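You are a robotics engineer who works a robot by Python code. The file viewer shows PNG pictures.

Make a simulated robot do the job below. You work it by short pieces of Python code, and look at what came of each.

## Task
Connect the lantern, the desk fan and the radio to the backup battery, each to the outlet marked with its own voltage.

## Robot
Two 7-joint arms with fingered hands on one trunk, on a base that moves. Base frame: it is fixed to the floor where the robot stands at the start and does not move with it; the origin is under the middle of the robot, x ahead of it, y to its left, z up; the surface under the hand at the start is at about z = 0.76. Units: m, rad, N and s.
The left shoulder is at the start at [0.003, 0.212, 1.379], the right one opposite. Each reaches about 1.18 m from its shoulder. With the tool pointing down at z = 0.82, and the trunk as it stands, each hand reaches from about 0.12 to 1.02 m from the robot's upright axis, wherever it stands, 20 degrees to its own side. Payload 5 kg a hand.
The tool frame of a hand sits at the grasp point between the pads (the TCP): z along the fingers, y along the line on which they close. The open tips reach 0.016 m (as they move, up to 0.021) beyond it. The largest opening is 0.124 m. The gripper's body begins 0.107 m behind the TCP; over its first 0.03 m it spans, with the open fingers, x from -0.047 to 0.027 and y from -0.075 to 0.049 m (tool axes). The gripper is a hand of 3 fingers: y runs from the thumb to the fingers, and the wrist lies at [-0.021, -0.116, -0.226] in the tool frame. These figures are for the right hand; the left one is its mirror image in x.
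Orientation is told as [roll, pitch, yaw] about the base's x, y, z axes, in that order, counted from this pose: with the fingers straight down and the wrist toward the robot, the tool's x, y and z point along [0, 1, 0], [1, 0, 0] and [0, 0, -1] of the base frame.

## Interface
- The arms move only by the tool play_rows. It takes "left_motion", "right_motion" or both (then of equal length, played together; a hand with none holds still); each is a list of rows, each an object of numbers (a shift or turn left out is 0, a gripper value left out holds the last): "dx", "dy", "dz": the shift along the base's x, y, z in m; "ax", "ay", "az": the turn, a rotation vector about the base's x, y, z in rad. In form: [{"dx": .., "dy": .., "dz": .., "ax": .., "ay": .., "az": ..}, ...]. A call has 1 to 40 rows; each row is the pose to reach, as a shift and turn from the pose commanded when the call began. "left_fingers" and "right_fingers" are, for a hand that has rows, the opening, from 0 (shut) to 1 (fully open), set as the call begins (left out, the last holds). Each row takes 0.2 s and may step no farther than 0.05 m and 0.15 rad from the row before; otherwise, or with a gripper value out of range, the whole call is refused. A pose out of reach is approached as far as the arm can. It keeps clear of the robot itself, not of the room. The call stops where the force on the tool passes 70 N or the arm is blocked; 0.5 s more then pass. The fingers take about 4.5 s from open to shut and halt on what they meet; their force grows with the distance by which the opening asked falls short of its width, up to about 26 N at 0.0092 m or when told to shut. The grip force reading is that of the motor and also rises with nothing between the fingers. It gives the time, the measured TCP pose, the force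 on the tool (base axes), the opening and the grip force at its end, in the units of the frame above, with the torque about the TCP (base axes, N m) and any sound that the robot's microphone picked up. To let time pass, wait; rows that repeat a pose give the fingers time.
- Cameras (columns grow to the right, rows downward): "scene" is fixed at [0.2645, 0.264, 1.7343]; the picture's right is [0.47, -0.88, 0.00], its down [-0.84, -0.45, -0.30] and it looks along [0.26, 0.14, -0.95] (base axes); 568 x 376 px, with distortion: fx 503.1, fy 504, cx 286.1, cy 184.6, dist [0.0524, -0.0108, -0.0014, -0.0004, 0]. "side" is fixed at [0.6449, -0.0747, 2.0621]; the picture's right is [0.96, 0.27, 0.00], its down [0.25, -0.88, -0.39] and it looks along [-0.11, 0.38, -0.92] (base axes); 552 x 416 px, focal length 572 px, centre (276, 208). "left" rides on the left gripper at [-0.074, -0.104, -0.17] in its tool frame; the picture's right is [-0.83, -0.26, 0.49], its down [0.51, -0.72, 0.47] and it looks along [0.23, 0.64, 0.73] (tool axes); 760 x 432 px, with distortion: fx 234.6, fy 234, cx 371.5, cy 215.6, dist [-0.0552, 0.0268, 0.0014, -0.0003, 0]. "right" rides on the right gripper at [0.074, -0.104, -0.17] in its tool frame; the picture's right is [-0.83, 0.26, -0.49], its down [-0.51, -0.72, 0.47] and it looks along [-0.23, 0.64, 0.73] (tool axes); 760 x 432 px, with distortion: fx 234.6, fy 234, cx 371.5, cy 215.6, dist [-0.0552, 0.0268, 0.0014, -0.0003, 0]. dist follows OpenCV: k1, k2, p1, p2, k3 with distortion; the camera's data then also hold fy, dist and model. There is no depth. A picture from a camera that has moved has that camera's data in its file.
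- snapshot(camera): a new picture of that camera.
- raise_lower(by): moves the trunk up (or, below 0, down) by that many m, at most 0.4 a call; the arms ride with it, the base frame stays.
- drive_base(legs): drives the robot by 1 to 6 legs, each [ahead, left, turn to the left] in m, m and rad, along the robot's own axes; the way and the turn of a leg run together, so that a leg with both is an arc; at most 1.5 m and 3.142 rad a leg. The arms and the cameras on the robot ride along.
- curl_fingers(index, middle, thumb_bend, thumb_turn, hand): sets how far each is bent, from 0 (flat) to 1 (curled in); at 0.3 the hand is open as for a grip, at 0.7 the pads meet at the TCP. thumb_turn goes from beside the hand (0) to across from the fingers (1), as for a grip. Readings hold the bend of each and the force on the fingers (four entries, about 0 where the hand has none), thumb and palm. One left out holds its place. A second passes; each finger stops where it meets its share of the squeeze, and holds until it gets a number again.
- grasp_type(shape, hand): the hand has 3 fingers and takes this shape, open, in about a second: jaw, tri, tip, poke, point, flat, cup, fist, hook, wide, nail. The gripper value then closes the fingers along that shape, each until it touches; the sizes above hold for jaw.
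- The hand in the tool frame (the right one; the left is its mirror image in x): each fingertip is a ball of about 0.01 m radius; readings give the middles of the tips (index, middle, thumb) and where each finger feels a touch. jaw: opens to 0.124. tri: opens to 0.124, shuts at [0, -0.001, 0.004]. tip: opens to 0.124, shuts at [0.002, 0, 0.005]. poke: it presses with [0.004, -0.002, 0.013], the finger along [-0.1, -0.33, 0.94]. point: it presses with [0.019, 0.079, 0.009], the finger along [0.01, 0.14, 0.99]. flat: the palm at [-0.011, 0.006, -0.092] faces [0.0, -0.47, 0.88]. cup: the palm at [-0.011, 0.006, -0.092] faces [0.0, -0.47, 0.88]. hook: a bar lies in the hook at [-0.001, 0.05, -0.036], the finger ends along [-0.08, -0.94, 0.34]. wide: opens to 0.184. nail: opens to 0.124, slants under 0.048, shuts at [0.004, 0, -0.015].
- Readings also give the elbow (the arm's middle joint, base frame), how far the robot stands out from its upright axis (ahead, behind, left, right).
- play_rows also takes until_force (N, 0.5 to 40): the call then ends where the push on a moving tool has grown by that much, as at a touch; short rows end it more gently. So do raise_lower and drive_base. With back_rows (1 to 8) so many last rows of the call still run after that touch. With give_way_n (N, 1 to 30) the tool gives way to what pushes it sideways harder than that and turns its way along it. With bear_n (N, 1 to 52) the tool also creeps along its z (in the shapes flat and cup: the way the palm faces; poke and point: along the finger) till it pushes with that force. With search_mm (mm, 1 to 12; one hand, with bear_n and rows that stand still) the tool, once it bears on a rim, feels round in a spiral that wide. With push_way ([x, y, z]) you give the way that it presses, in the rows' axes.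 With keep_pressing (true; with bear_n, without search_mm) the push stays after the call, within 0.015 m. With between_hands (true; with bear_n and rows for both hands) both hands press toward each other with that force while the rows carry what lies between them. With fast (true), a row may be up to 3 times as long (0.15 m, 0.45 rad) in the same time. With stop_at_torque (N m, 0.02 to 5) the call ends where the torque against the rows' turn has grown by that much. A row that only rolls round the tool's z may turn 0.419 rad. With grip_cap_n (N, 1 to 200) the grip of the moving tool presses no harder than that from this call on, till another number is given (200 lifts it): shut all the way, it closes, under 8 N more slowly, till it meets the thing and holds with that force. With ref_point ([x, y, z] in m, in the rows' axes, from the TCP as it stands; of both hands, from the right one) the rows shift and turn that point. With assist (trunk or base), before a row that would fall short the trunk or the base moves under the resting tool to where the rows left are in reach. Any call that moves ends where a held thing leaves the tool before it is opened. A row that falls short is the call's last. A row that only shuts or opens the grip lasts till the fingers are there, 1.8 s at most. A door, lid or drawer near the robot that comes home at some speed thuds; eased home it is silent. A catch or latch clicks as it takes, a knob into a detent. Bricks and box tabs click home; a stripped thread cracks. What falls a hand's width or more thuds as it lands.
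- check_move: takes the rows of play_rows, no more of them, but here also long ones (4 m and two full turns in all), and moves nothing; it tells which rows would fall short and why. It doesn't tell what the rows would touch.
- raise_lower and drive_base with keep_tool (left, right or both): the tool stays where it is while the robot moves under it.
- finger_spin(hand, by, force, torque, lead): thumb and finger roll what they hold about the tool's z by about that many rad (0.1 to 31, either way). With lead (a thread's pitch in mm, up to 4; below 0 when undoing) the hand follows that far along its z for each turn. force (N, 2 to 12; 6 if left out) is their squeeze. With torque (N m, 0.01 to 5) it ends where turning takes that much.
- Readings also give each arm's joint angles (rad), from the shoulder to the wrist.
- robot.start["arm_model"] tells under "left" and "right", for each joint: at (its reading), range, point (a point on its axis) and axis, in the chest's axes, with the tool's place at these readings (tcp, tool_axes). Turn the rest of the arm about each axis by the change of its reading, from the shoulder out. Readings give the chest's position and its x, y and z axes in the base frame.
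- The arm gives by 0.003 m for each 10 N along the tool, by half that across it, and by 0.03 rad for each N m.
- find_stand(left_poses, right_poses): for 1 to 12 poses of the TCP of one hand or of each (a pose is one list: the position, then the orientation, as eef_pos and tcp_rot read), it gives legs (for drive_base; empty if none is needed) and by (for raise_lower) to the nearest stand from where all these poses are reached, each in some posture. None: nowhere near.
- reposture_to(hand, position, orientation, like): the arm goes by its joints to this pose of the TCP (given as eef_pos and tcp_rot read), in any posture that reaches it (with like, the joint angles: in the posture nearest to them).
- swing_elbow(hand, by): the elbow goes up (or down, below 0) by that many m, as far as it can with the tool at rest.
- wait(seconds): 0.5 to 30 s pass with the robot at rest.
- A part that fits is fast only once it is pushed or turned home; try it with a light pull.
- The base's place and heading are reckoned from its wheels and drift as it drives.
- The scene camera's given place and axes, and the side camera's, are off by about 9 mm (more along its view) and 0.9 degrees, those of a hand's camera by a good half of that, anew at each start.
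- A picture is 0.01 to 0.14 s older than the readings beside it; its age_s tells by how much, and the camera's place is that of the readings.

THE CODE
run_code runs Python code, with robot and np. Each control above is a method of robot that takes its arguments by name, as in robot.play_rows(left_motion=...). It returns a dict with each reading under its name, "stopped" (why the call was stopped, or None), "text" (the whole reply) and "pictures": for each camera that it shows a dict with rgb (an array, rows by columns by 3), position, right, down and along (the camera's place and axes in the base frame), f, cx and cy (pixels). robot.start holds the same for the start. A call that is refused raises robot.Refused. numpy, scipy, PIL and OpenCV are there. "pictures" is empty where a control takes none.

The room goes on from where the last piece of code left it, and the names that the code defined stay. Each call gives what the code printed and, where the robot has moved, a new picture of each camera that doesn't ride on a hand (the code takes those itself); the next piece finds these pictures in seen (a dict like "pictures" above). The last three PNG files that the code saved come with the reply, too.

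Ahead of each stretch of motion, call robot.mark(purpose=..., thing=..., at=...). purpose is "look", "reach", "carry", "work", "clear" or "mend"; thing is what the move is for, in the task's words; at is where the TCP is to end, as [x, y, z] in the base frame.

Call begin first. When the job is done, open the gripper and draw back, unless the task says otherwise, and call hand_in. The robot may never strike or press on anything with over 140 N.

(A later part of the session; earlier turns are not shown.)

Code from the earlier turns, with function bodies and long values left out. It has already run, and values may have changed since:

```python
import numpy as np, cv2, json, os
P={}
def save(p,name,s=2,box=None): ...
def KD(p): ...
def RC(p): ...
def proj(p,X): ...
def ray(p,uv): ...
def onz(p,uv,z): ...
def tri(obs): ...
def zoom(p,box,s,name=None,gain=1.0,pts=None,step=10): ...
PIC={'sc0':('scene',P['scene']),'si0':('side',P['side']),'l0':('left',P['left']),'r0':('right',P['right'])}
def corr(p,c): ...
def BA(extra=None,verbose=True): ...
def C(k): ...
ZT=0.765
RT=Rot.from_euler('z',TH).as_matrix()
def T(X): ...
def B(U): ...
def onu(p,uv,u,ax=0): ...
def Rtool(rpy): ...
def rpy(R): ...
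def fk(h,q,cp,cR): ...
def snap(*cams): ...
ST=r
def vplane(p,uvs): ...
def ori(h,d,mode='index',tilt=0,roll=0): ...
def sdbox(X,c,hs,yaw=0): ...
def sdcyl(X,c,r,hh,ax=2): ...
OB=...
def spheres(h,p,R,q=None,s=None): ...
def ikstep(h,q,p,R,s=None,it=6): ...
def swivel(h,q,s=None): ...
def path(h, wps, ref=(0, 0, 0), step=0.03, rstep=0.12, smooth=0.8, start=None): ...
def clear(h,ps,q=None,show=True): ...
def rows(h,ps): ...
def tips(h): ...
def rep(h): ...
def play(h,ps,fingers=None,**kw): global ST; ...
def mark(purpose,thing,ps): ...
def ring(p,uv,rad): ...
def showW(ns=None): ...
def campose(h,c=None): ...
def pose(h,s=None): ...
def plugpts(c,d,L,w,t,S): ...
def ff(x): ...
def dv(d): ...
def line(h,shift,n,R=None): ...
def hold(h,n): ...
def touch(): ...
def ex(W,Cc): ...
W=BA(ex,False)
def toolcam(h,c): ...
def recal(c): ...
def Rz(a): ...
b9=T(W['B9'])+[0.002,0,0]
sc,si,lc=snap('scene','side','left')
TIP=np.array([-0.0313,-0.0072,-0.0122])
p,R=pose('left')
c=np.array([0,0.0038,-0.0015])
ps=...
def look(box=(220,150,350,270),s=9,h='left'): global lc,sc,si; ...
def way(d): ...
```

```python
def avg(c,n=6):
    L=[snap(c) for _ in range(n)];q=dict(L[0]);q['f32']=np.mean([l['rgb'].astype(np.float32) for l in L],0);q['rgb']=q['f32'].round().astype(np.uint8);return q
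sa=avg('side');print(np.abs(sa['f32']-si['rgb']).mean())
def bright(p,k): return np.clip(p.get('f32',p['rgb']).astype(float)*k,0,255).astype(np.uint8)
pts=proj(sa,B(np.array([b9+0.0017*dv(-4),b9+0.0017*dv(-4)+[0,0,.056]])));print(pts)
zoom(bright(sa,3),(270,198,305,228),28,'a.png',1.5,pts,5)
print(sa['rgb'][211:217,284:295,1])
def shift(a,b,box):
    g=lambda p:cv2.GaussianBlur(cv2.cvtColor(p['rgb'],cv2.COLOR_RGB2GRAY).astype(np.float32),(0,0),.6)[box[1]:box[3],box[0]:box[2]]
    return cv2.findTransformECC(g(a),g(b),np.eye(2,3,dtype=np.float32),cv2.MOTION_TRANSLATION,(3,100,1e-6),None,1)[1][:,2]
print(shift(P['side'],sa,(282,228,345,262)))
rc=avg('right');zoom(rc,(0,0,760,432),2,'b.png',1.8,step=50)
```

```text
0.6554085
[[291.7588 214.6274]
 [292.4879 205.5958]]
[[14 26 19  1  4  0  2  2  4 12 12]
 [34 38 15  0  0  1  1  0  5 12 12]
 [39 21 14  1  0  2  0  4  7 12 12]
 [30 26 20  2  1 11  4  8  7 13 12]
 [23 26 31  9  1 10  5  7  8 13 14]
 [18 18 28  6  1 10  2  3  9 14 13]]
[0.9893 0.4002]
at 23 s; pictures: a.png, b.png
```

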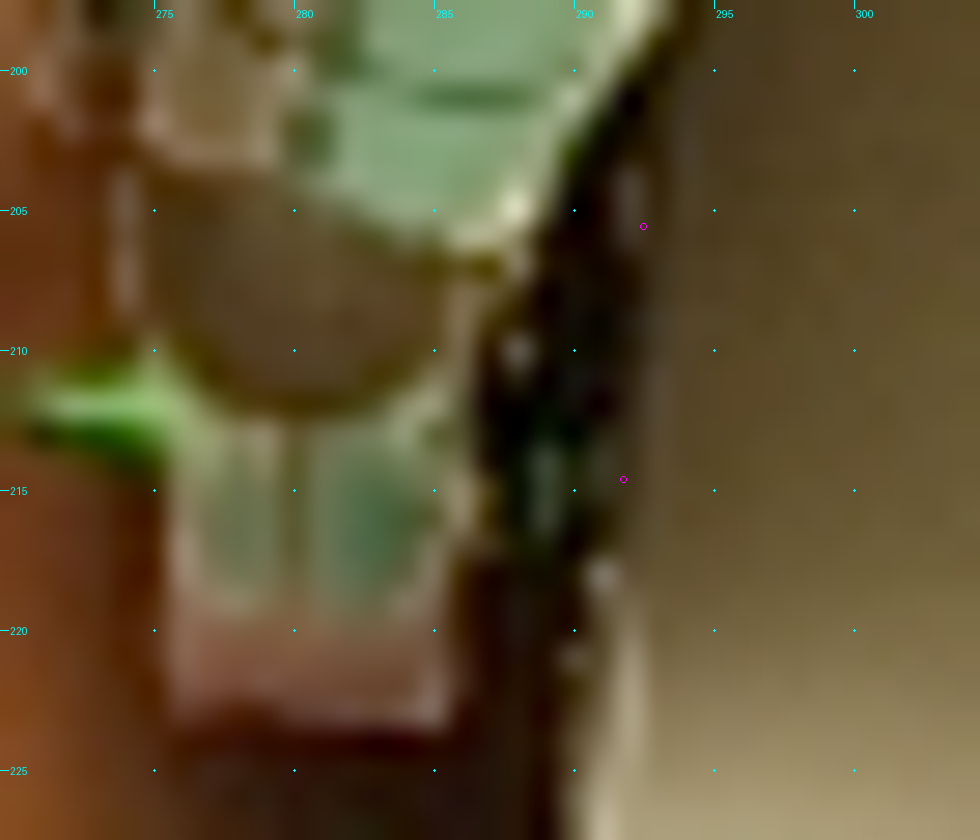

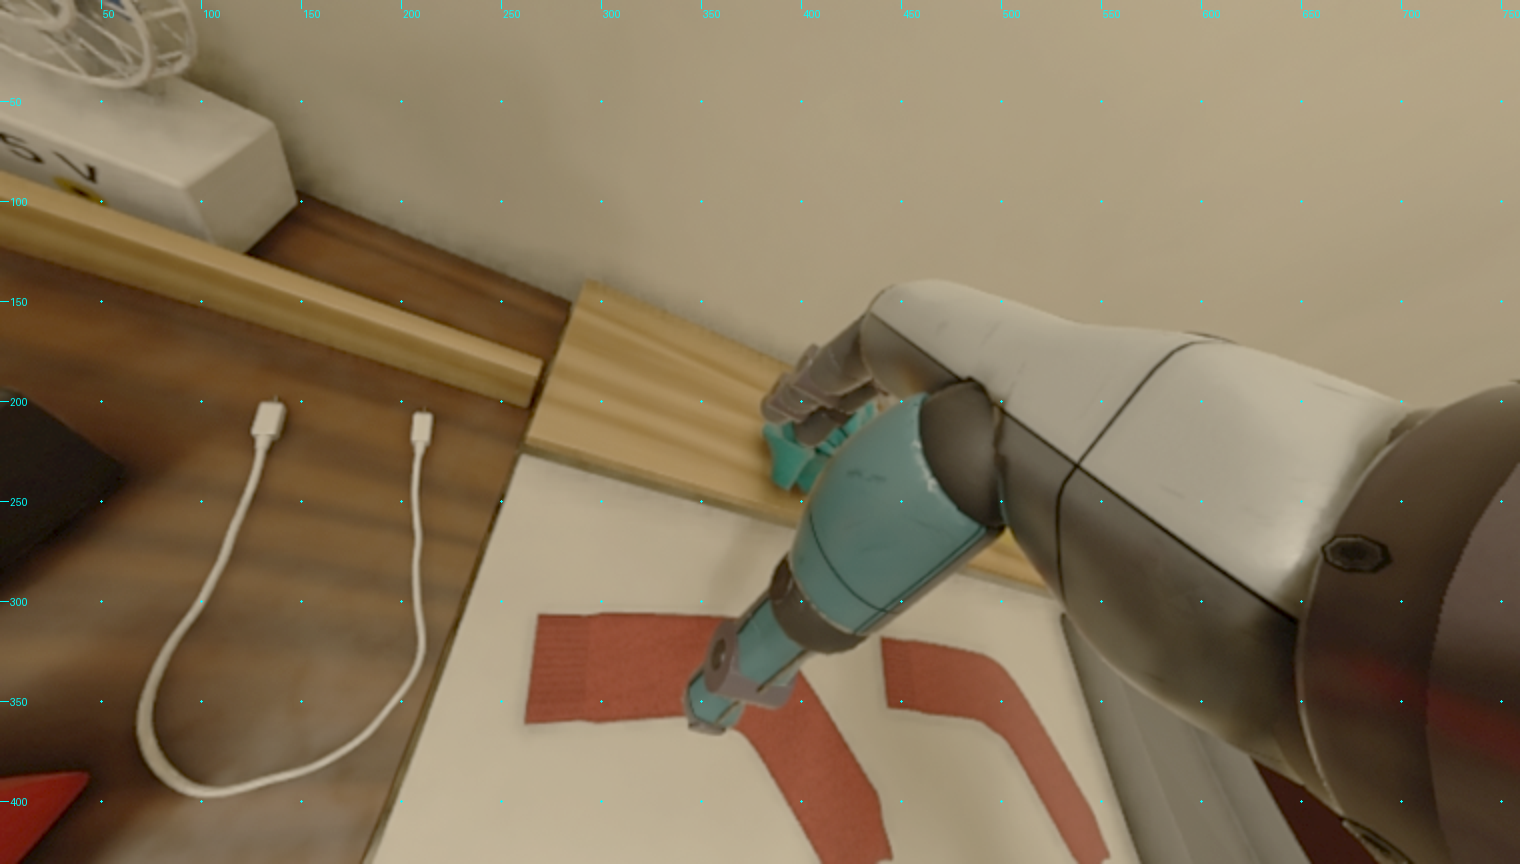

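```python
play('left',hold('left',3),bear_n=11,push_way=way(-4),search_mm=2);touch();look((255,180,350,265),12)
sa=avg('side');print(shift(P['side'],sa,(282,228,345,262)))
zoom(bright(sa,3),(270,198,305,228),28,'b.png',1.5,pts,5)
```

```text
left stop None tcpT [0.6065 0.2792 0.0243] midT [0.6115 0.2847 0.0374] F [-8.5611  0.3972 -0.5   ] open 0.0063 grip 15.9 [13.9, 0.1, 0.0, 0.0, 19.3, 2.0]
  tips [[-0.0068, 0.0113, -0.0132], [0.0137, -0.0026, -0.071], [-0.0024, -0.0164, -0.0151]] q [0.229, 0.232, 0.283, 1.765, 0.129, -1.946, 1.527] (np.float64(12.841610283623472), array([0.1651, 0.2998, 0.1563])) chest [-0.0169, -0.0005, 1.3805]
   ["left joints allow a turn about the tool's z of: [4.712, -1.047]", 'the left tool went since the first touch: [0.0022, 0.0002, 0.0005]']
  err [ 0.0006 -0.0008 -0.0009] [-0.0014  0.0041 -0.0015]
['left_touch: [[-0.0039, 0.0044, -0.0142], -, [-0.0044, -0.0082, -0.0135]]', 'the left tool went since the first touch: [0.0022, 0.0002, 0.0005]']
tip [0.6381 0.2792 0.0377]
[1.3245 0.2595]
at 40 s; pictures: scene, side, a.png, c.png, b.png
```

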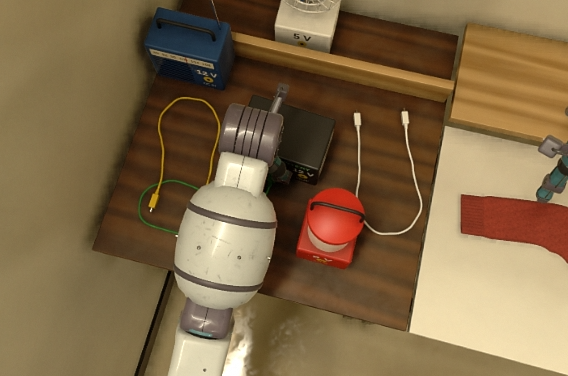

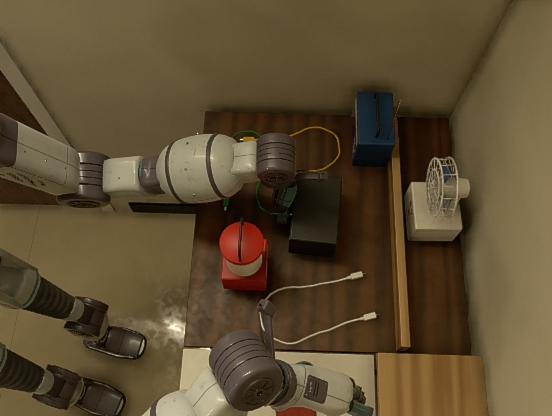

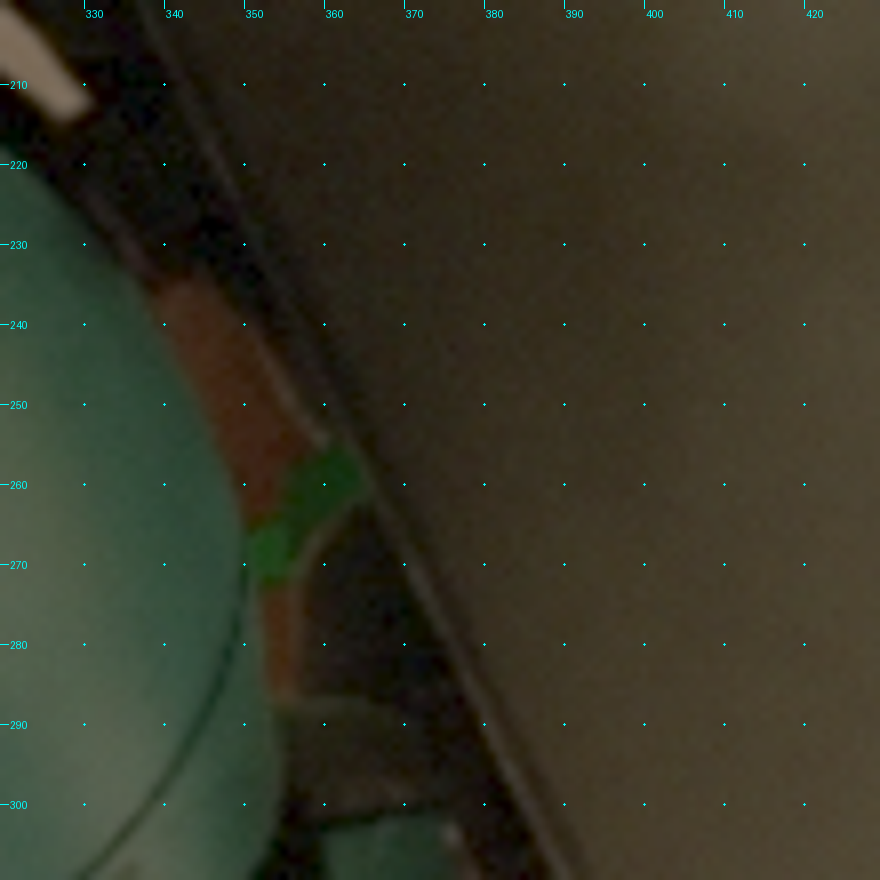

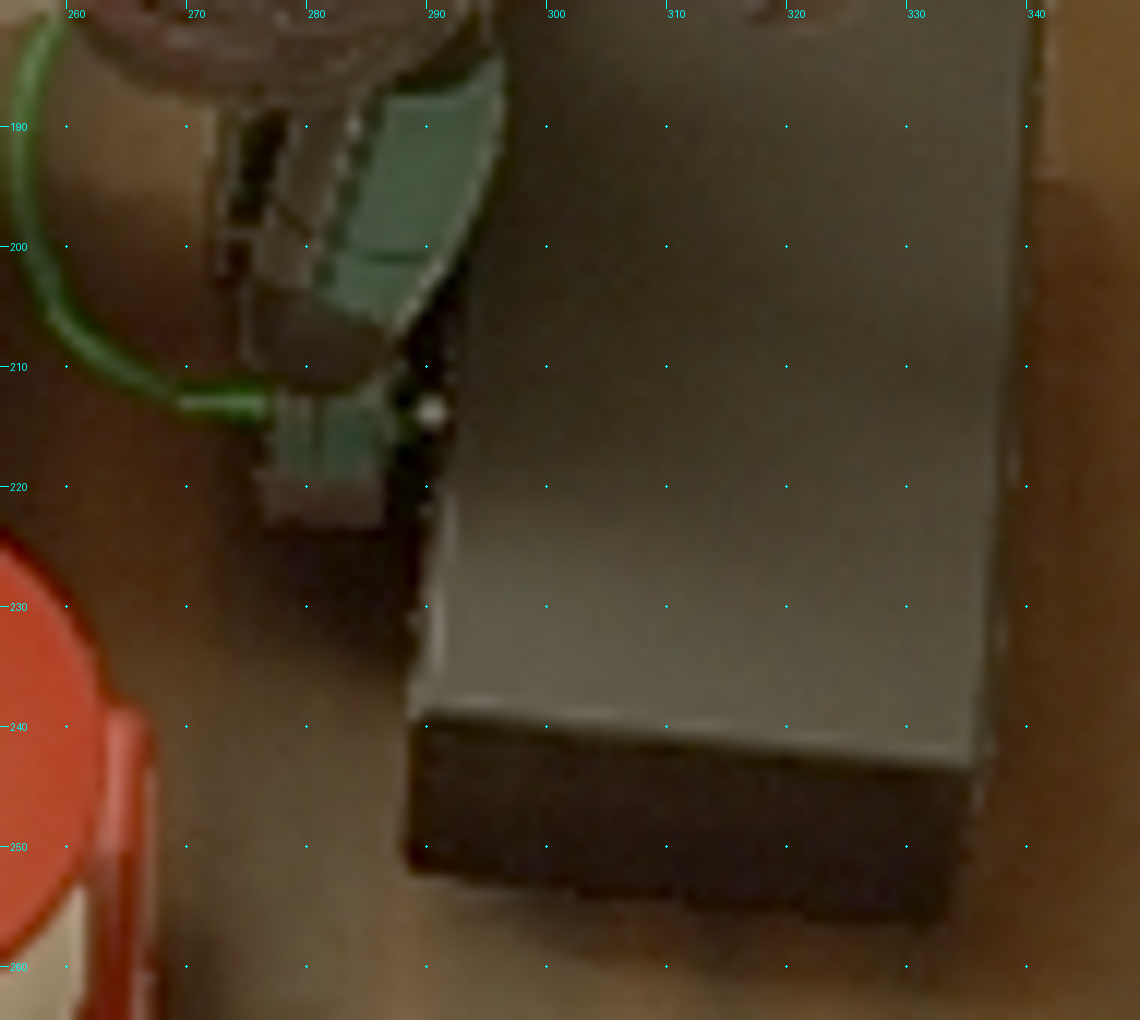

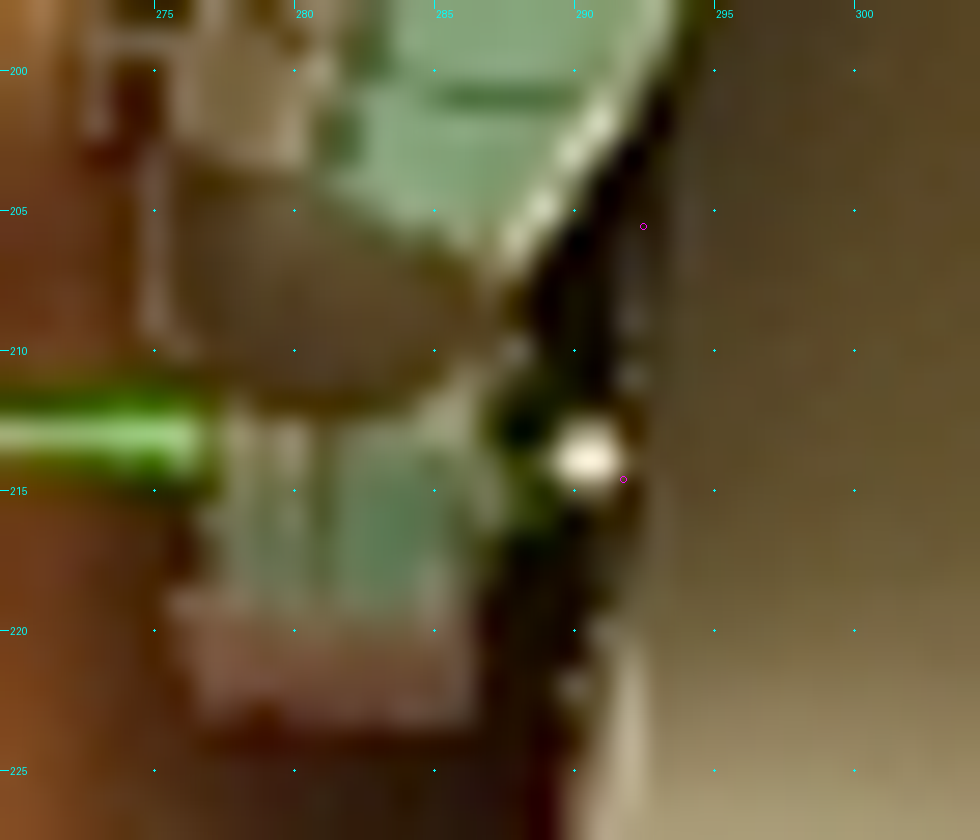

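```python
play('left',line('left',-dv(-4)*0.006,8),until_force=12);touch();look((255,180,350,265),12)
sa=avg('side');print(shift(P['side'],sa,(282,228,345,262)))
zoom(bright(sa,3),(270,198,305,228),28,'b.png',1.5,pts,5)
```

```text
left stop None tcpT [0.6051 0.278  0.0259] midT [0.611  0.2836 0.0399] F [ 7.5164 -2.0938  0.    ] open 0.0067 grip 16.2 [14.5, 0.0, 0.1, 0.1, 19.1, 0.2]
  tips [[-0.0059, 0.0105, -0.0149], [0.0137, -0.0026, -0.071], [-0.005, -0.0161, -0.0152]] q [0.223, 0.232, 0.283, 1.773, 0.131, -1.951, 1.524] (np.float64(12.99224301350924), array([0.1631, 0.3009, 0.1567])) chest [-0.0162, 0.0001, 1.3815]
   ["left joints allow a turn about the tool's z of: [4.712, 0.0]"]
  err [ 0.0046 -0.0017  0.0016] [ 0.0024  0.003  -0.0084]
['left_touch: [[-0.0055, 0.0039, -0.0142], -, [-0.0068, -0.009, -0.0133]]']
tip [0.6367 0.2777 0.0393]
[1.304  0.2376]
at 42 s; pictures: scene, side, a.png, c.png, b.png
```

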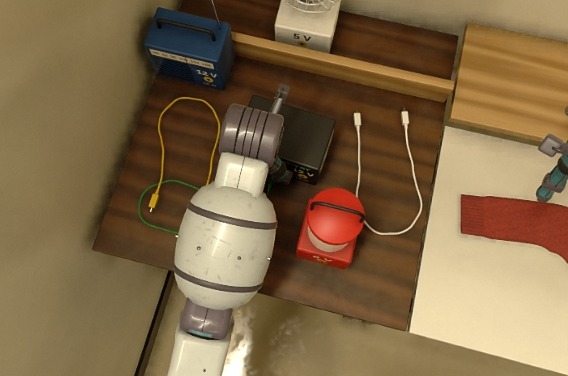

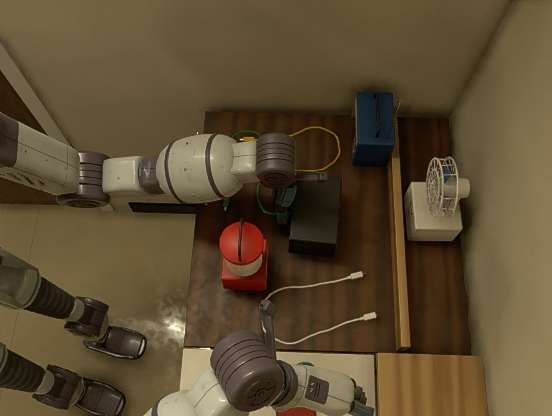

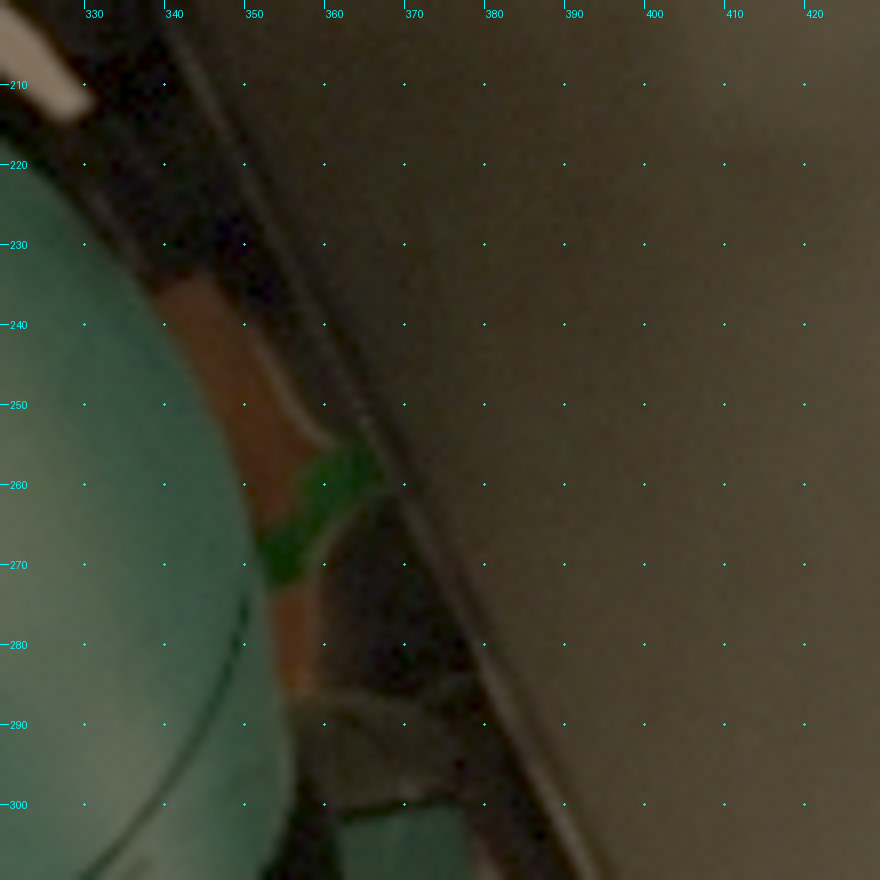

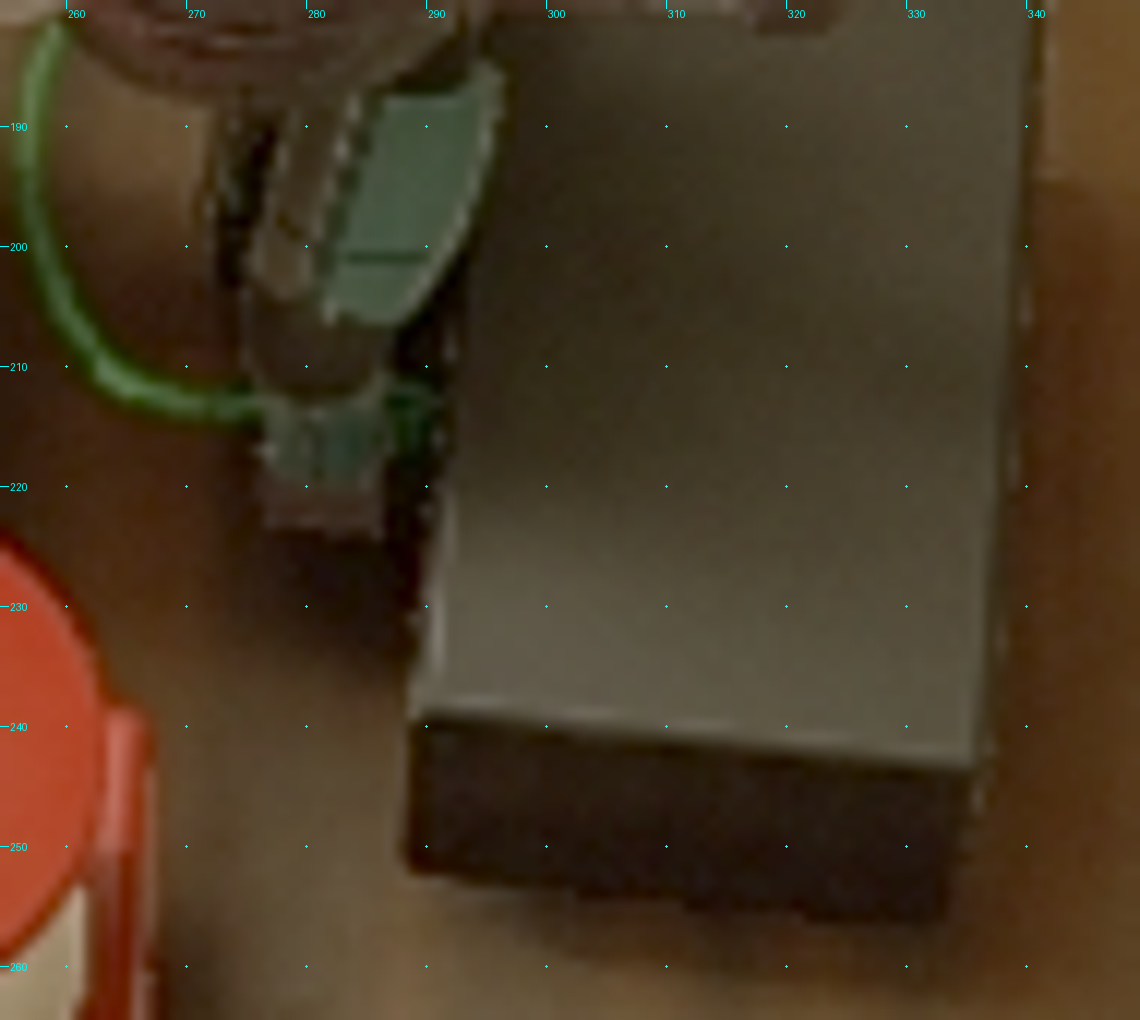

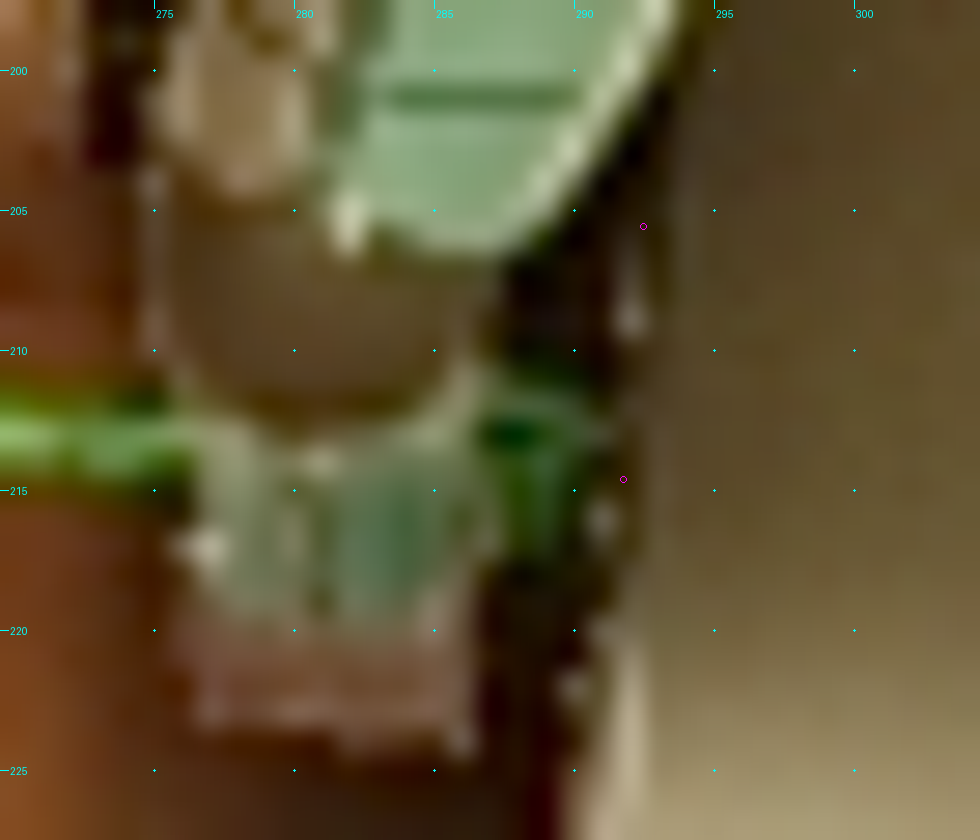

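```python
ps=line('left',dv(-4)*0.0027,1)*2;mark('clear','green cable plug',ps)
play('left',ps);
play('left',hold('left',1),0.19);touch()
p,R=pose('left');PN=np.array([-0.004,-0.001,-0.015]);m=T(p+R@PN);up=-(R[:,2]@RT)
wps=[(m+up*0.04-0.008*dv(-4),R),(m+[-0.04,0.05,0.085],ori('left',-35,roll=25)),((0.54,0.37,0.11),ori('left',-110))]
ps=path('left',wps,PN);q=clear('left',ps)
if ST['left_opening']>0.019:
    mark('reach','yellow cable plug',ps);play('left',ps)
    sc,si,lc=snap('scene','side','left');PIC['l7']=('left',lc['raw'])
    zoom(lc,(0,0,760,432),2,'a.png',1.5,step=50)
    zoom(si,(200,100,360,250),8,'b.png',1.6)
```

```text
left stop None tcpT [0.6055 0.2781 0.0257] midT [0.6111 0.2842 0.0401] F [-0.6563 -1.3818  0.6   ] open 0.0067 grip 16.1 [14.7, 0.0, 0.0, 0.0, 18.2, 0.5]
  tips [[-0.0059, 0.0105, -0.0149], [0.0137, -0.0026, -0.071], [-0.0042, -0.0157, -0.0163]] q [0.227, 0.232, 0.281, 1.768, 0.129, -1.951, 1.524] (np.float64(12.925699449355196), array([0.1649, 0.3009, 0.1567])) chest [-0.0163, 0.0005, 1.3812]
   ["left joints allow a turn about the tool's z of: [4.712, -1.047]"]
  err [-0.0023  0.0003 -0.0002] [ 0.0007 -0.0001  0.0004]
left stop None tcpT [0.6055 0.2767 0.0258] midT [0.6105 0.2846 0.0387] F [-0.4845  0.5341  0.3   ] open 0.025 grip 0.1 [0.0, 0.2, 0.1, 0.0, 0.0, 0.5]
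  tips [[-0.0058, 0.022, -0.0144], [0.0134, -0.0041, -0.0577], [-0.0032, -0.0227, -0.0161]] q [0.227, 0.232, 0.283, 1.77, 0.129, -1.95, 1.524] (np.float64(12.877496010325961), array([0.1653, 0.301 , 0.1567])) chest [-0.0161, 0.0007, 1.3812]
   ["left joints allow a turn about the tool's z of: [4.712, -1.047]"]
  err [-0.     -0.0014  0.0002] [-0.0025 -0.0018  0.0019]
[]
19 rows {'wall': (-0.029, 'elbow', 18), 'table': (0.031, 'idip', 0), 'bat': (0.007, 'tip', 0), 'lan': (0.055, 'tip', 0)} q [-0.34  0.74  0.35  2.06  0.82 -1.05 -0.01] (np.float64(59.48641182923365), array([0.0166, 0.5575, 0.2905]))
left stop stopped in row 17 (left hand): the arm was blocked (forearm on something outside); the commanded pose is now the measured one tcpT [0.5498 0.3632 0.098 ] midT [0.5514 0.3595 0.1134] F [ 0.9216 -0.0252  0.2   ] open 0.025 grip 0.0 [0.0, 0.1, 0.0, 0.1, 0.0, 0.1]
  tips [[-0.0058, 0.022, -0.0144], [0.0132, -0.005, -0.0571], [-0.0032, -0.0227, -0.0161]] q [-0.218, 0.681, 0.295, 2.082, 0.599, -1.299, 0.403] (np.float64(51.53534809265578), array([0.045 , 0.5257, 0.2576])) chest [-0.0156, -0.0004, 1.3805]
   ["left joints allow a turn about the tool's z of: [3.665, -1.222]", 'the left forearm leant on something, up to 21 N', 'stops so far: 1', 'stopped in row 17 (left hand): the arm was blocked (forearm on something outside); the commanded pose is now the measured one']
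  err [ 0.0075 -0.0102  0.003 ] [-0.0321  0.1268  0.3716]
at 48 s; pictures: scene, side, a.png, b.png
```

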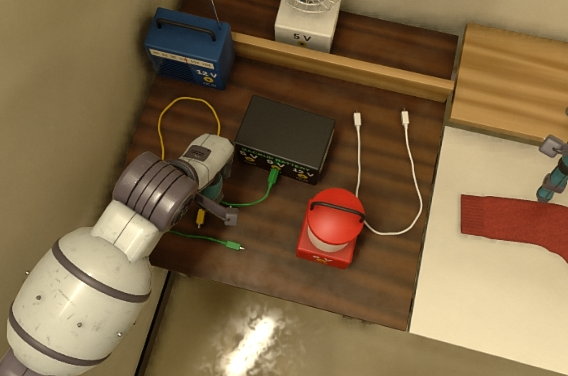

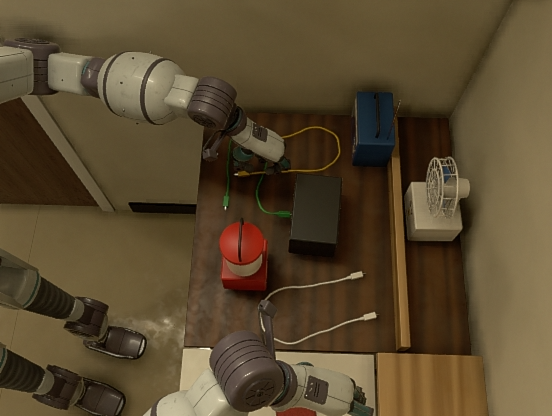

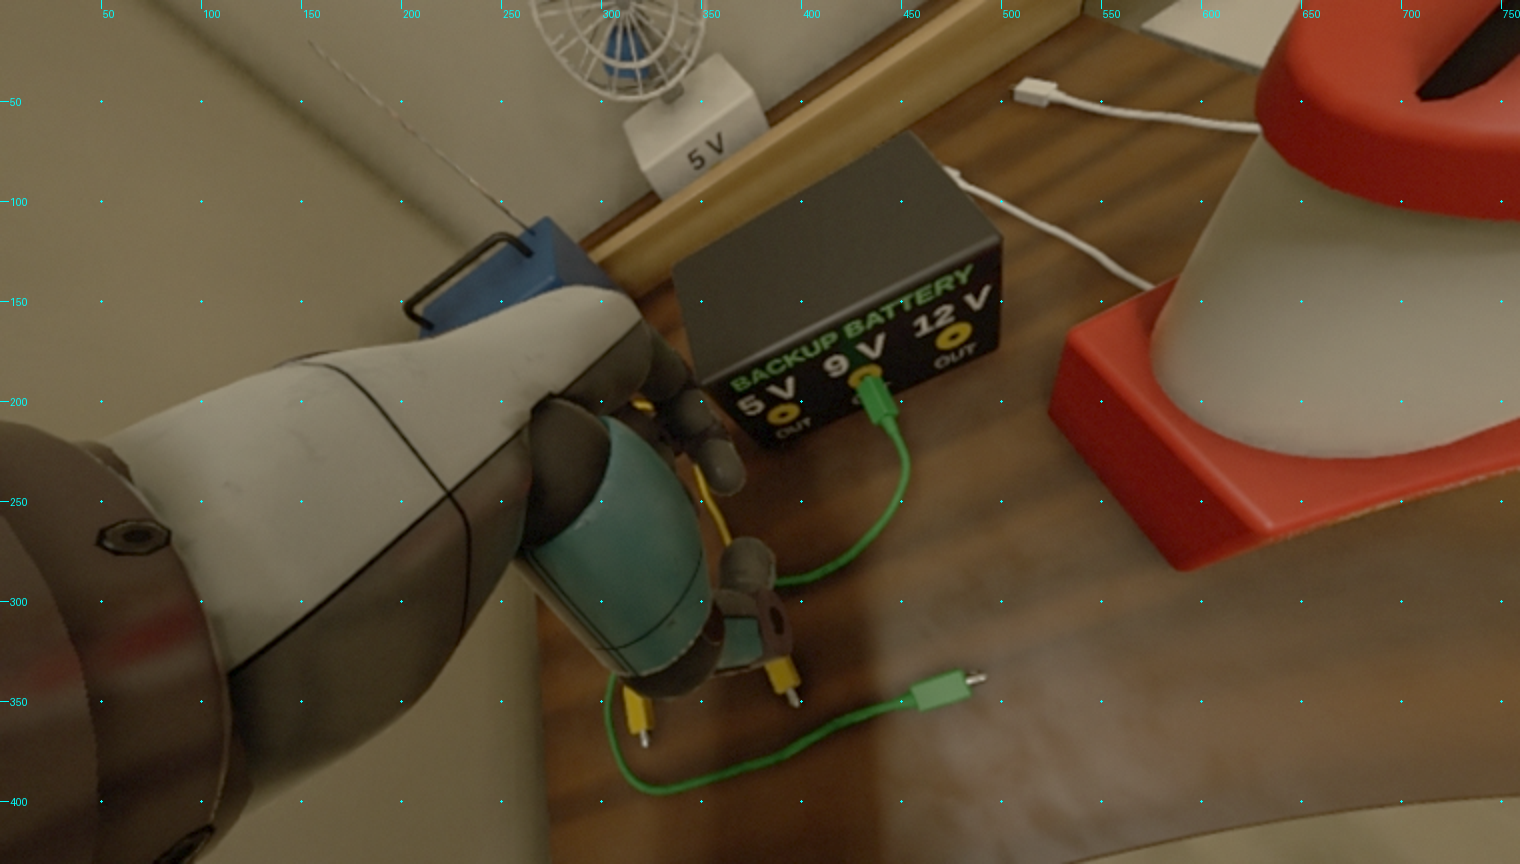

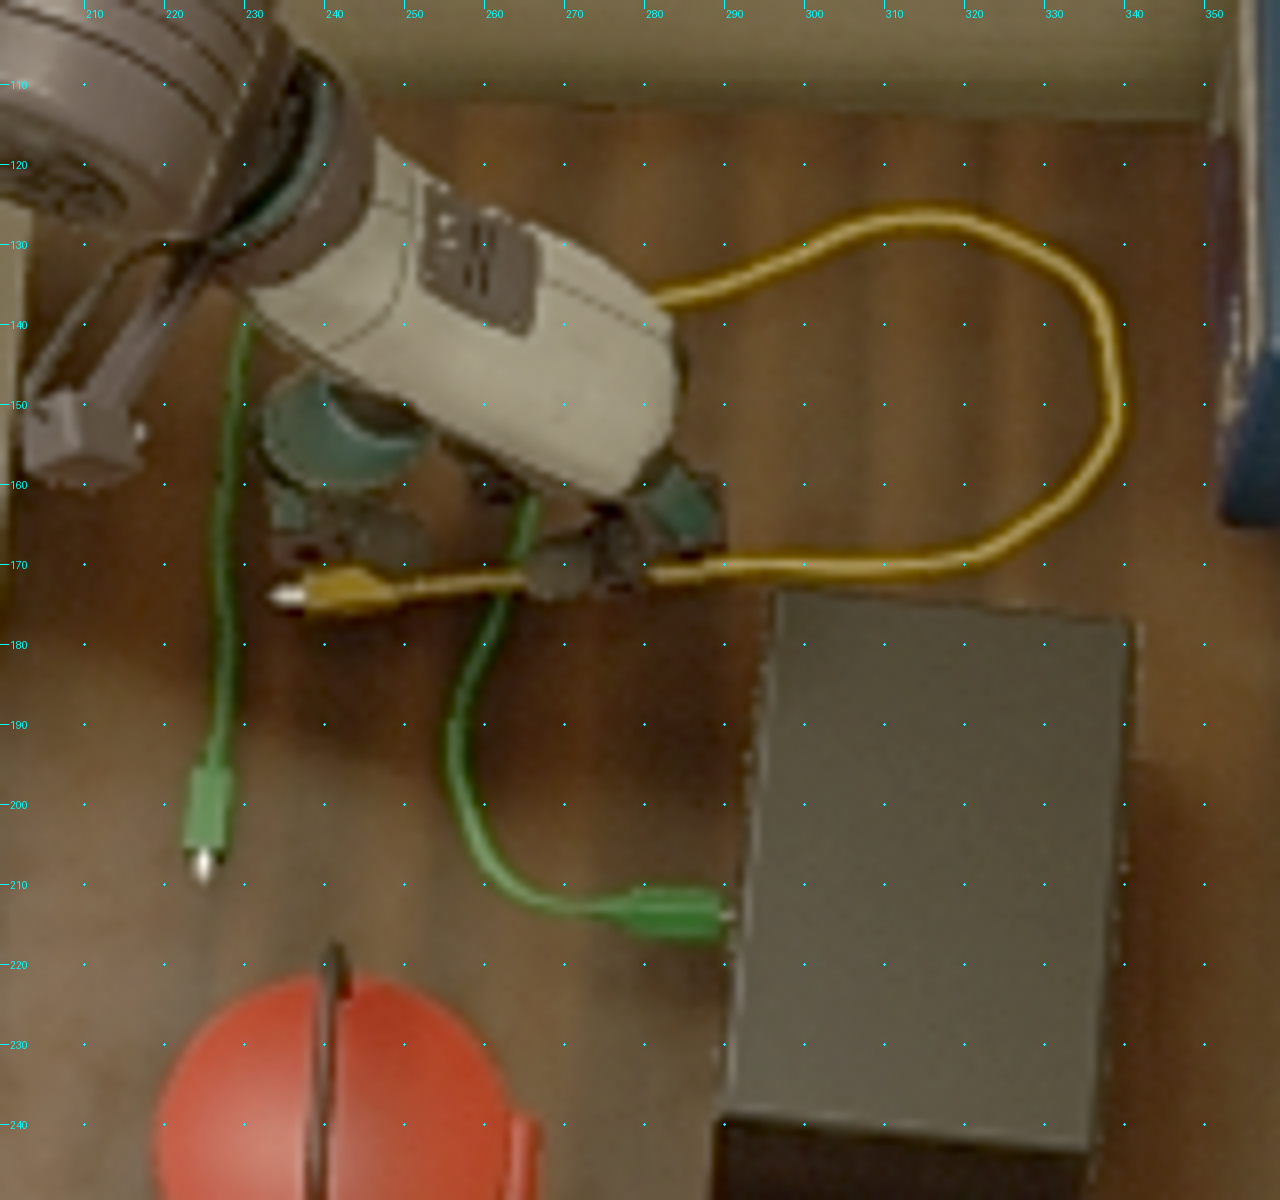

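```python
N,X,r_=spheres('left',*pose('left'),ST['left_joint angles']);print({n:round(x[1]+rr,3) for n,x,rr in zip(N,X,r_) if x[1]+rr>.56})
WALL=0.598
def clear(h,ps,q=None,show=True):
    global BEST
    q=np.array(ST[h+'_joint angles'] if q is None else q);best={};o='right' if h=='left' else 'left'
    No,Xo,ro=spheres(o,*pose(o),ST[o+'_joint angles']);j6=0
    for i,(p,R) in enumerate(ps):
        q=ikstep(h,q,p,R);N,X,r=spheres(h,p,R,q);j6=min(j6,q[5])
        D={k:f(X)-r for k,f in OB.items()};D['other']=(np.linalg.norm(X[:,None]-Xo[None],axis=2)-ro).min(1)-r
        for k,d in D.items():
            j=d.argmin()
            if k not in best or d[j]<best[k][0]:best[k]=(round(float(d[j]),3),N[j],i)
    BEST=best
    if show:
        sw=swivel(h,q);print(len(ps),'rows',{k:v for k,v in best.items() if v[0]<.07},'q',q.round(2),'sw %.0f'%sw[0],sw[1],'j6min %.2f'%j6)
    return q
def go(h,ps,fingers=None,lim={},**kw):
    clear(h,ps)
    for k,v in BEST.items():
        if v[0]<lim.get(k,{'wall':.03,'other':.02}.get(k,.008)): raise RuntimeError('too near: %s %s'%(k,v))
    return play(h,ps,fingers,**kw)
def swingq(h,q,target):
    q=np.array(q,float);cp=np.array(ST['chest position']);cR=np.array(ST['chest axes']).T
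    _,_,p,R=fk(h,q,cp,cR)
    for _ in range(400):
        s0=swivel(h,q)[0]
        if abs(s0-target)<.7:break
        pts,axs,tcp,Rt=fk(h,q,cp,cR);J=np.r_[np.cross(axs,tcp-pts).T,axs.T];n=np.linalg.svd(J)[2][-1]
        if (swivel(h,q+.01*n)[0]-s0)*(target-s0)<0:n=-n
        q=ikstep(h,q+.02*n,p,R,it=2)
    return q
zoom(lc,(290,310,510,410),7,'a.png',1.6)
zoom(sc,(180,140,330,260),9,'b.png',1.4)
y2t=tri([(si,(233.2,173.9)),(lc,(398.5,353))]);print(T(y2t[0]),y2t[1]);print(T(onz(si,(243,173.3),ZT+.0015)),T(onz(si,(233.2,173.9),ZT+.0015)))
print(T(onz(lc,(319,356),ZT+.0015)),T(onz(lc,(322,373),ZT+.0015)))
y2=T(onz(si,(243,173.3),ZT+.0015))
for sw in (25,10,0):
    q=swingq('left',ST['left_joint angles'],sw);print(sw,swivel('left',q),q.round(2))
    ps=path('left',[(y2+[0.003,0,0.05],ori('left',-175)),(y2+[0.003,0,0.003],ori('left',-175))],PN);q=clear('left',ps,q)
```

```text
{'elbow': np.float64(0.601)}
[0.4796 0.395  0.0113] [np.float64(0.00014269377261809122), np.float64(0.00014269377261792547)]
[0.5036 0.4026 0.0015] [0.4788 0.3999 0.0015]
[0.5074 0.5027 0.0015] [0.488  0.5022 0.0015]
25 (np.float64(25.002629421787724), array([0.0517, 0.3785, 0.1664])) [-0.05  0.32  0.48  2.08  0.45 -1.51  0.04]
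16 rows {'wall': (-0.006, 'fore0.2', 13), 'table': (-0.005, 'itip', 15), 'bat': (0.034, 'ipip', 1)} q [-0.11  0.66  0.31  1.61  1.34 -1.5  -1.48] sw 52 [0.0799 0.5102 0.2448] j6min -1.52
10 (np.float64(10.036822069948157), array([0.0776, 0.287 , 0.1412])) [ 0.06  0.14  0.6   2.08  0.33 -1.6  -0.17]
16 rows {'wall': (0.019, 'wrist', 15), 'table': (-0.005, 'itip', 15), 'bat': (0.034, 'ipip', 1)} q [-0.04  0.51  0.44  1.61  1.18 -1.67 -1.53] sw 38 [0.0843 0.4504 0.2026] j6min -1.70
0 (np.float64(0.3145486571354208), array([0.102 , 0.2281, 0.1363])) [ 0.14  0.02  0.68  2.08  0.25 -1.64 -0.32]
16 rows {'wall': (0.019, 'wrist', 15), 'table': (-0.005, 'itip', 15), 'bat': (0.034, 'ipip', 1)} q [ 0.02  0.41  0.53  1.61  1.06 -1.77 -1.59] sw 29 [0.0943 0.4081 0.1808] j6min -1.82
at 48 s; pictures: a.png, b.png
```

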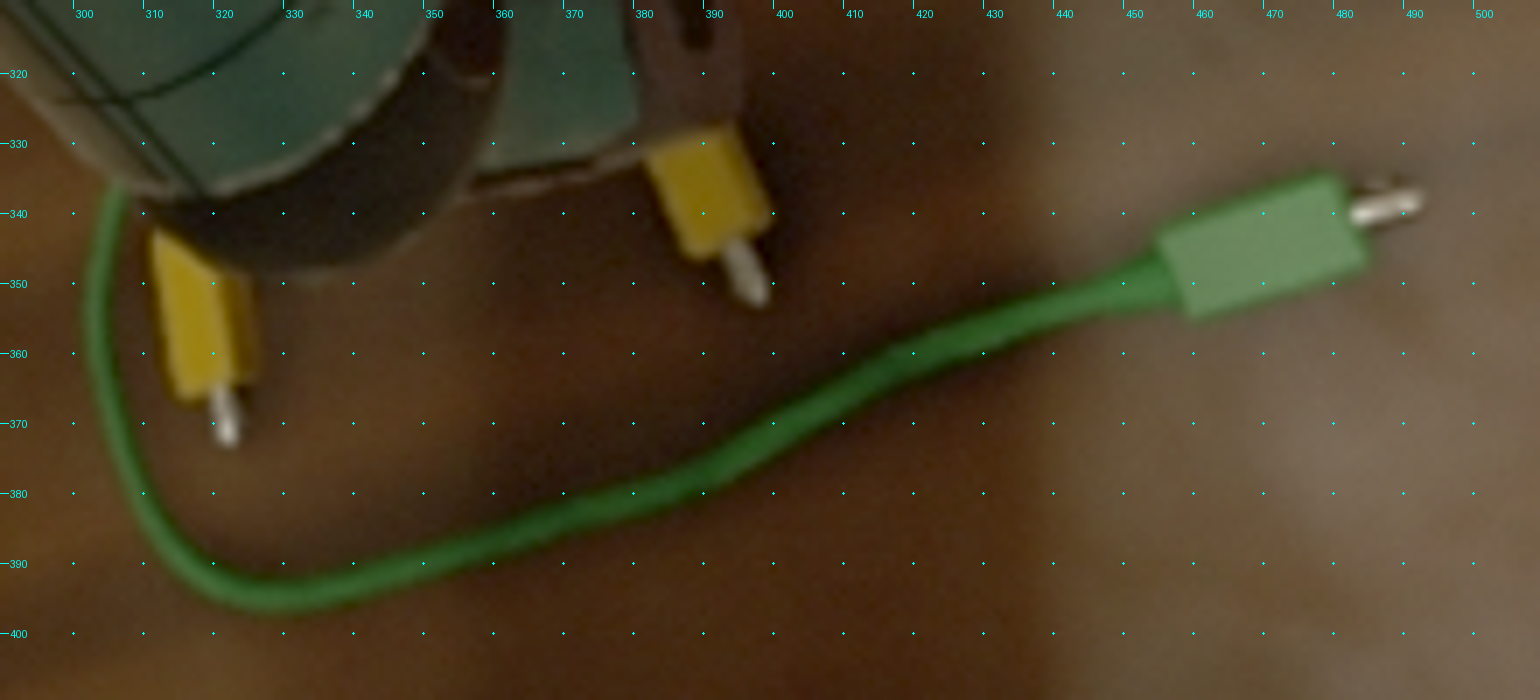

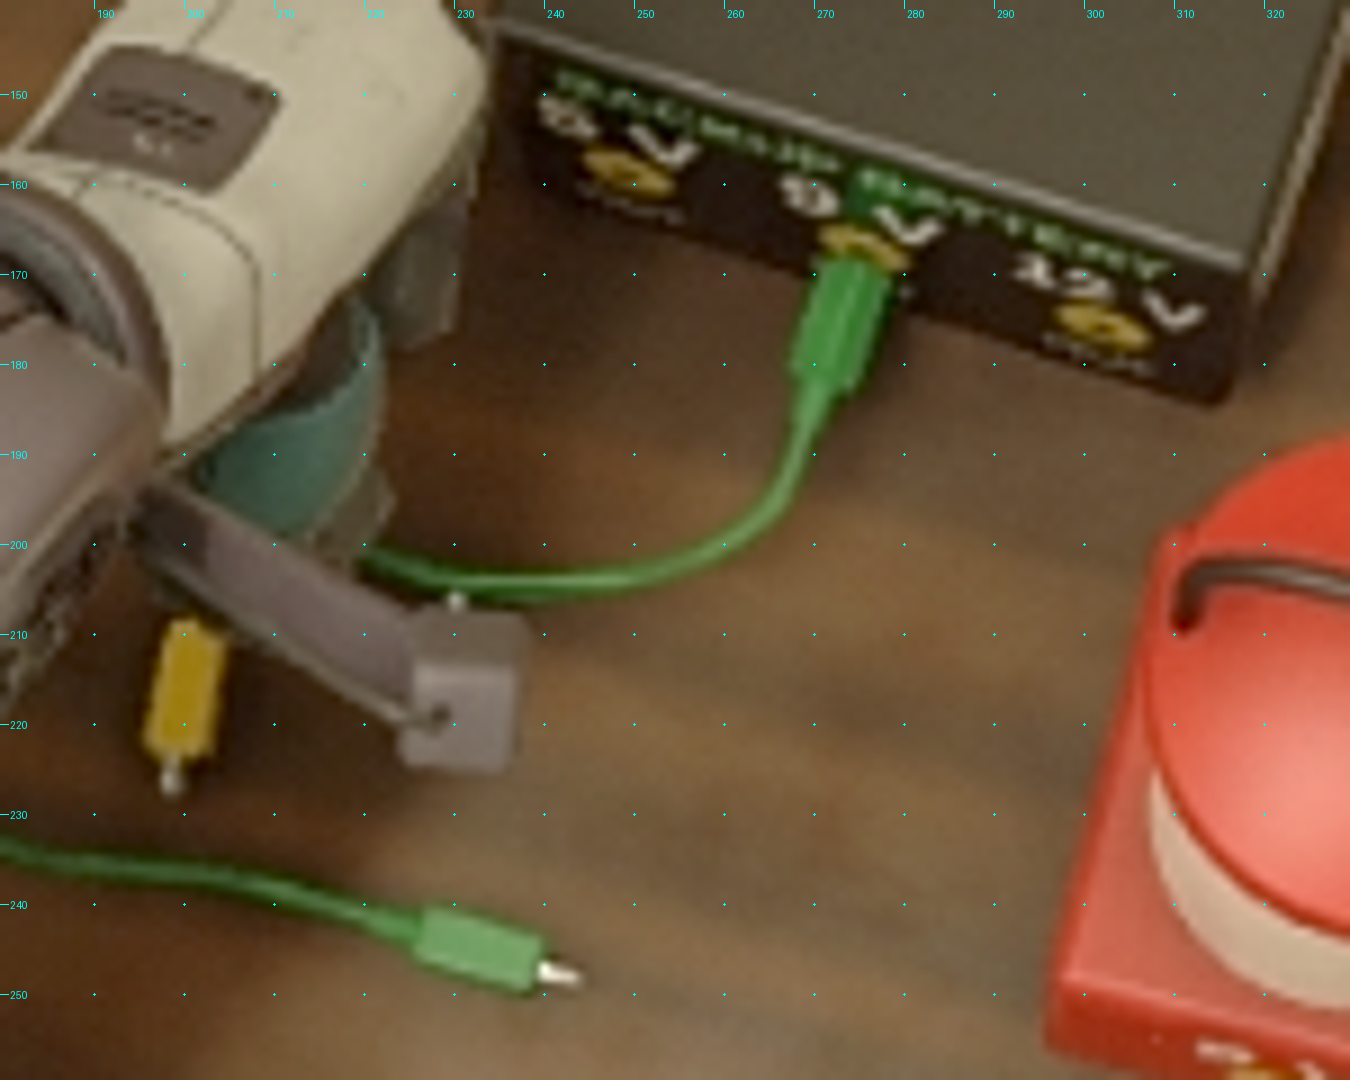

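```python
sc,si,lc,rc=snap('scene','side','left','right')
print(ST['robot x, y, heading'])
print('G1',proj(lc,W['G1']),(469.8,344.6),'W2',proj(lc,W['W2']),(517,45),'B12',proj(lc,W['B12']+RT@dv(-4)*.003),ring(lc,(476,167),13))
for o in ([(sc,(200,216)),(si,(243,173.3))],[(sc,(198.3,228)),(si,(233.2,173.9))]):
    X,e=tri(o);print(T(X),e,proj(lc,X))
print(T(onz(sc,(200,216),ZT+.0015)),T(onz(sc,(198.3,228),ZT+.0015)),T(onz(lc,(398.5,353),ZT+.0015)))
print(shift(P['right'],rc,(100,180,300,330)),proj(rc,W['W2'])-proj(C('r0'),W['W2']))
print(lc['raw']['position']-PIC['l7'][1]['position'],shift(PIC['l7'][1],lc,(400,130,560,380)))
```

```text
[0.0009, -0.0006, 0.005]
G1 [468.2039 344.8185] (469.8, 344.6) W2 [516.5477  44.8813] (517, 45) B12 [476.7169 166.7448] (array([476.5018, 167.409 ]), array([ 9.884 , 19.1434]))
[0.5038 0.4025 0.0019] [np.float64(0.0001872128893087113), np.float64(0.000187212889308685)] [388.2266 332.0453]
[0.4793 0.3977 0.0061] [np.float64(3.5588906133024536e-05), np.float64(3.558890613306533e-05)] [397.9175 353.7325]
[0.504  0.4028 0.0015] [0.48   0.3987 0.0015] [0.4799 0.3985 0.0015]
[-0.2704 -0.0706] [ 0.6725 -0.8265]
[0. 0. 0.] [-0.0022  0.0004]
at 48 s; pictures: none, as the robot has not moved
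```

```python
robot.mark(purpose='mend',thing='elbow away from the wall',at=[float(x) for x in pose('left')[0]])
ST=robot.swing_elbow(hand='left',by=-0.119);rep('left')
y2=np.array([0.5037,0.4025,0]);g=y2-0.003*dv(-171)+[0,-0.002,0]
Rg=ori('left',-166,roll=2)
ps=path('left',[(g+[0,0,0.035],Rg)],PN,rstep=0.1);q=clear('left',ps)
print(T(ps[-1][0]+Rg@np.array([.0214,-.1158,-.2255])))
```

```text
left stop None tcpT [0.5513 0.365  0.0995] midT [0.5528 0.3614 0.1149] F [-0.3162 -0.8485 -0.6   ] open 0.025 grip 0.1 [0.0, 0.0, 0.0, 0.0, 0.0, 0.0]
  tips [[-0.0058, 0.022, -0.0144], [0.0132, -0.005, -0.0571], [-0.0032, -0.0227, -0.0161]] q [0.061, 0.136, 0.597, 2.084, 0.333, -1.597, -0.173] (np.float64(9.80342742563373), array([0.077 , 0.2853, 0.1419])) chest [-0.0166, -0.001, 1.3816]
   ['the left forearm leant on something, up to 8 N', 'stops so far: 1']
15 rows {'wall': (0.027, 'wrist', 14), 'table': (0.025, 'itip', 14), 'bat': (0.032, 'ipip', 2)} q [-0.06  0.49  0.49  1.72  1.13 -1.64 -1.36] sw 36 [0.0699 0.4455 0.2001] j6min -1.64
[0.5053 0.5113 0.2494]
at 50 s; pictures: scene, side
```

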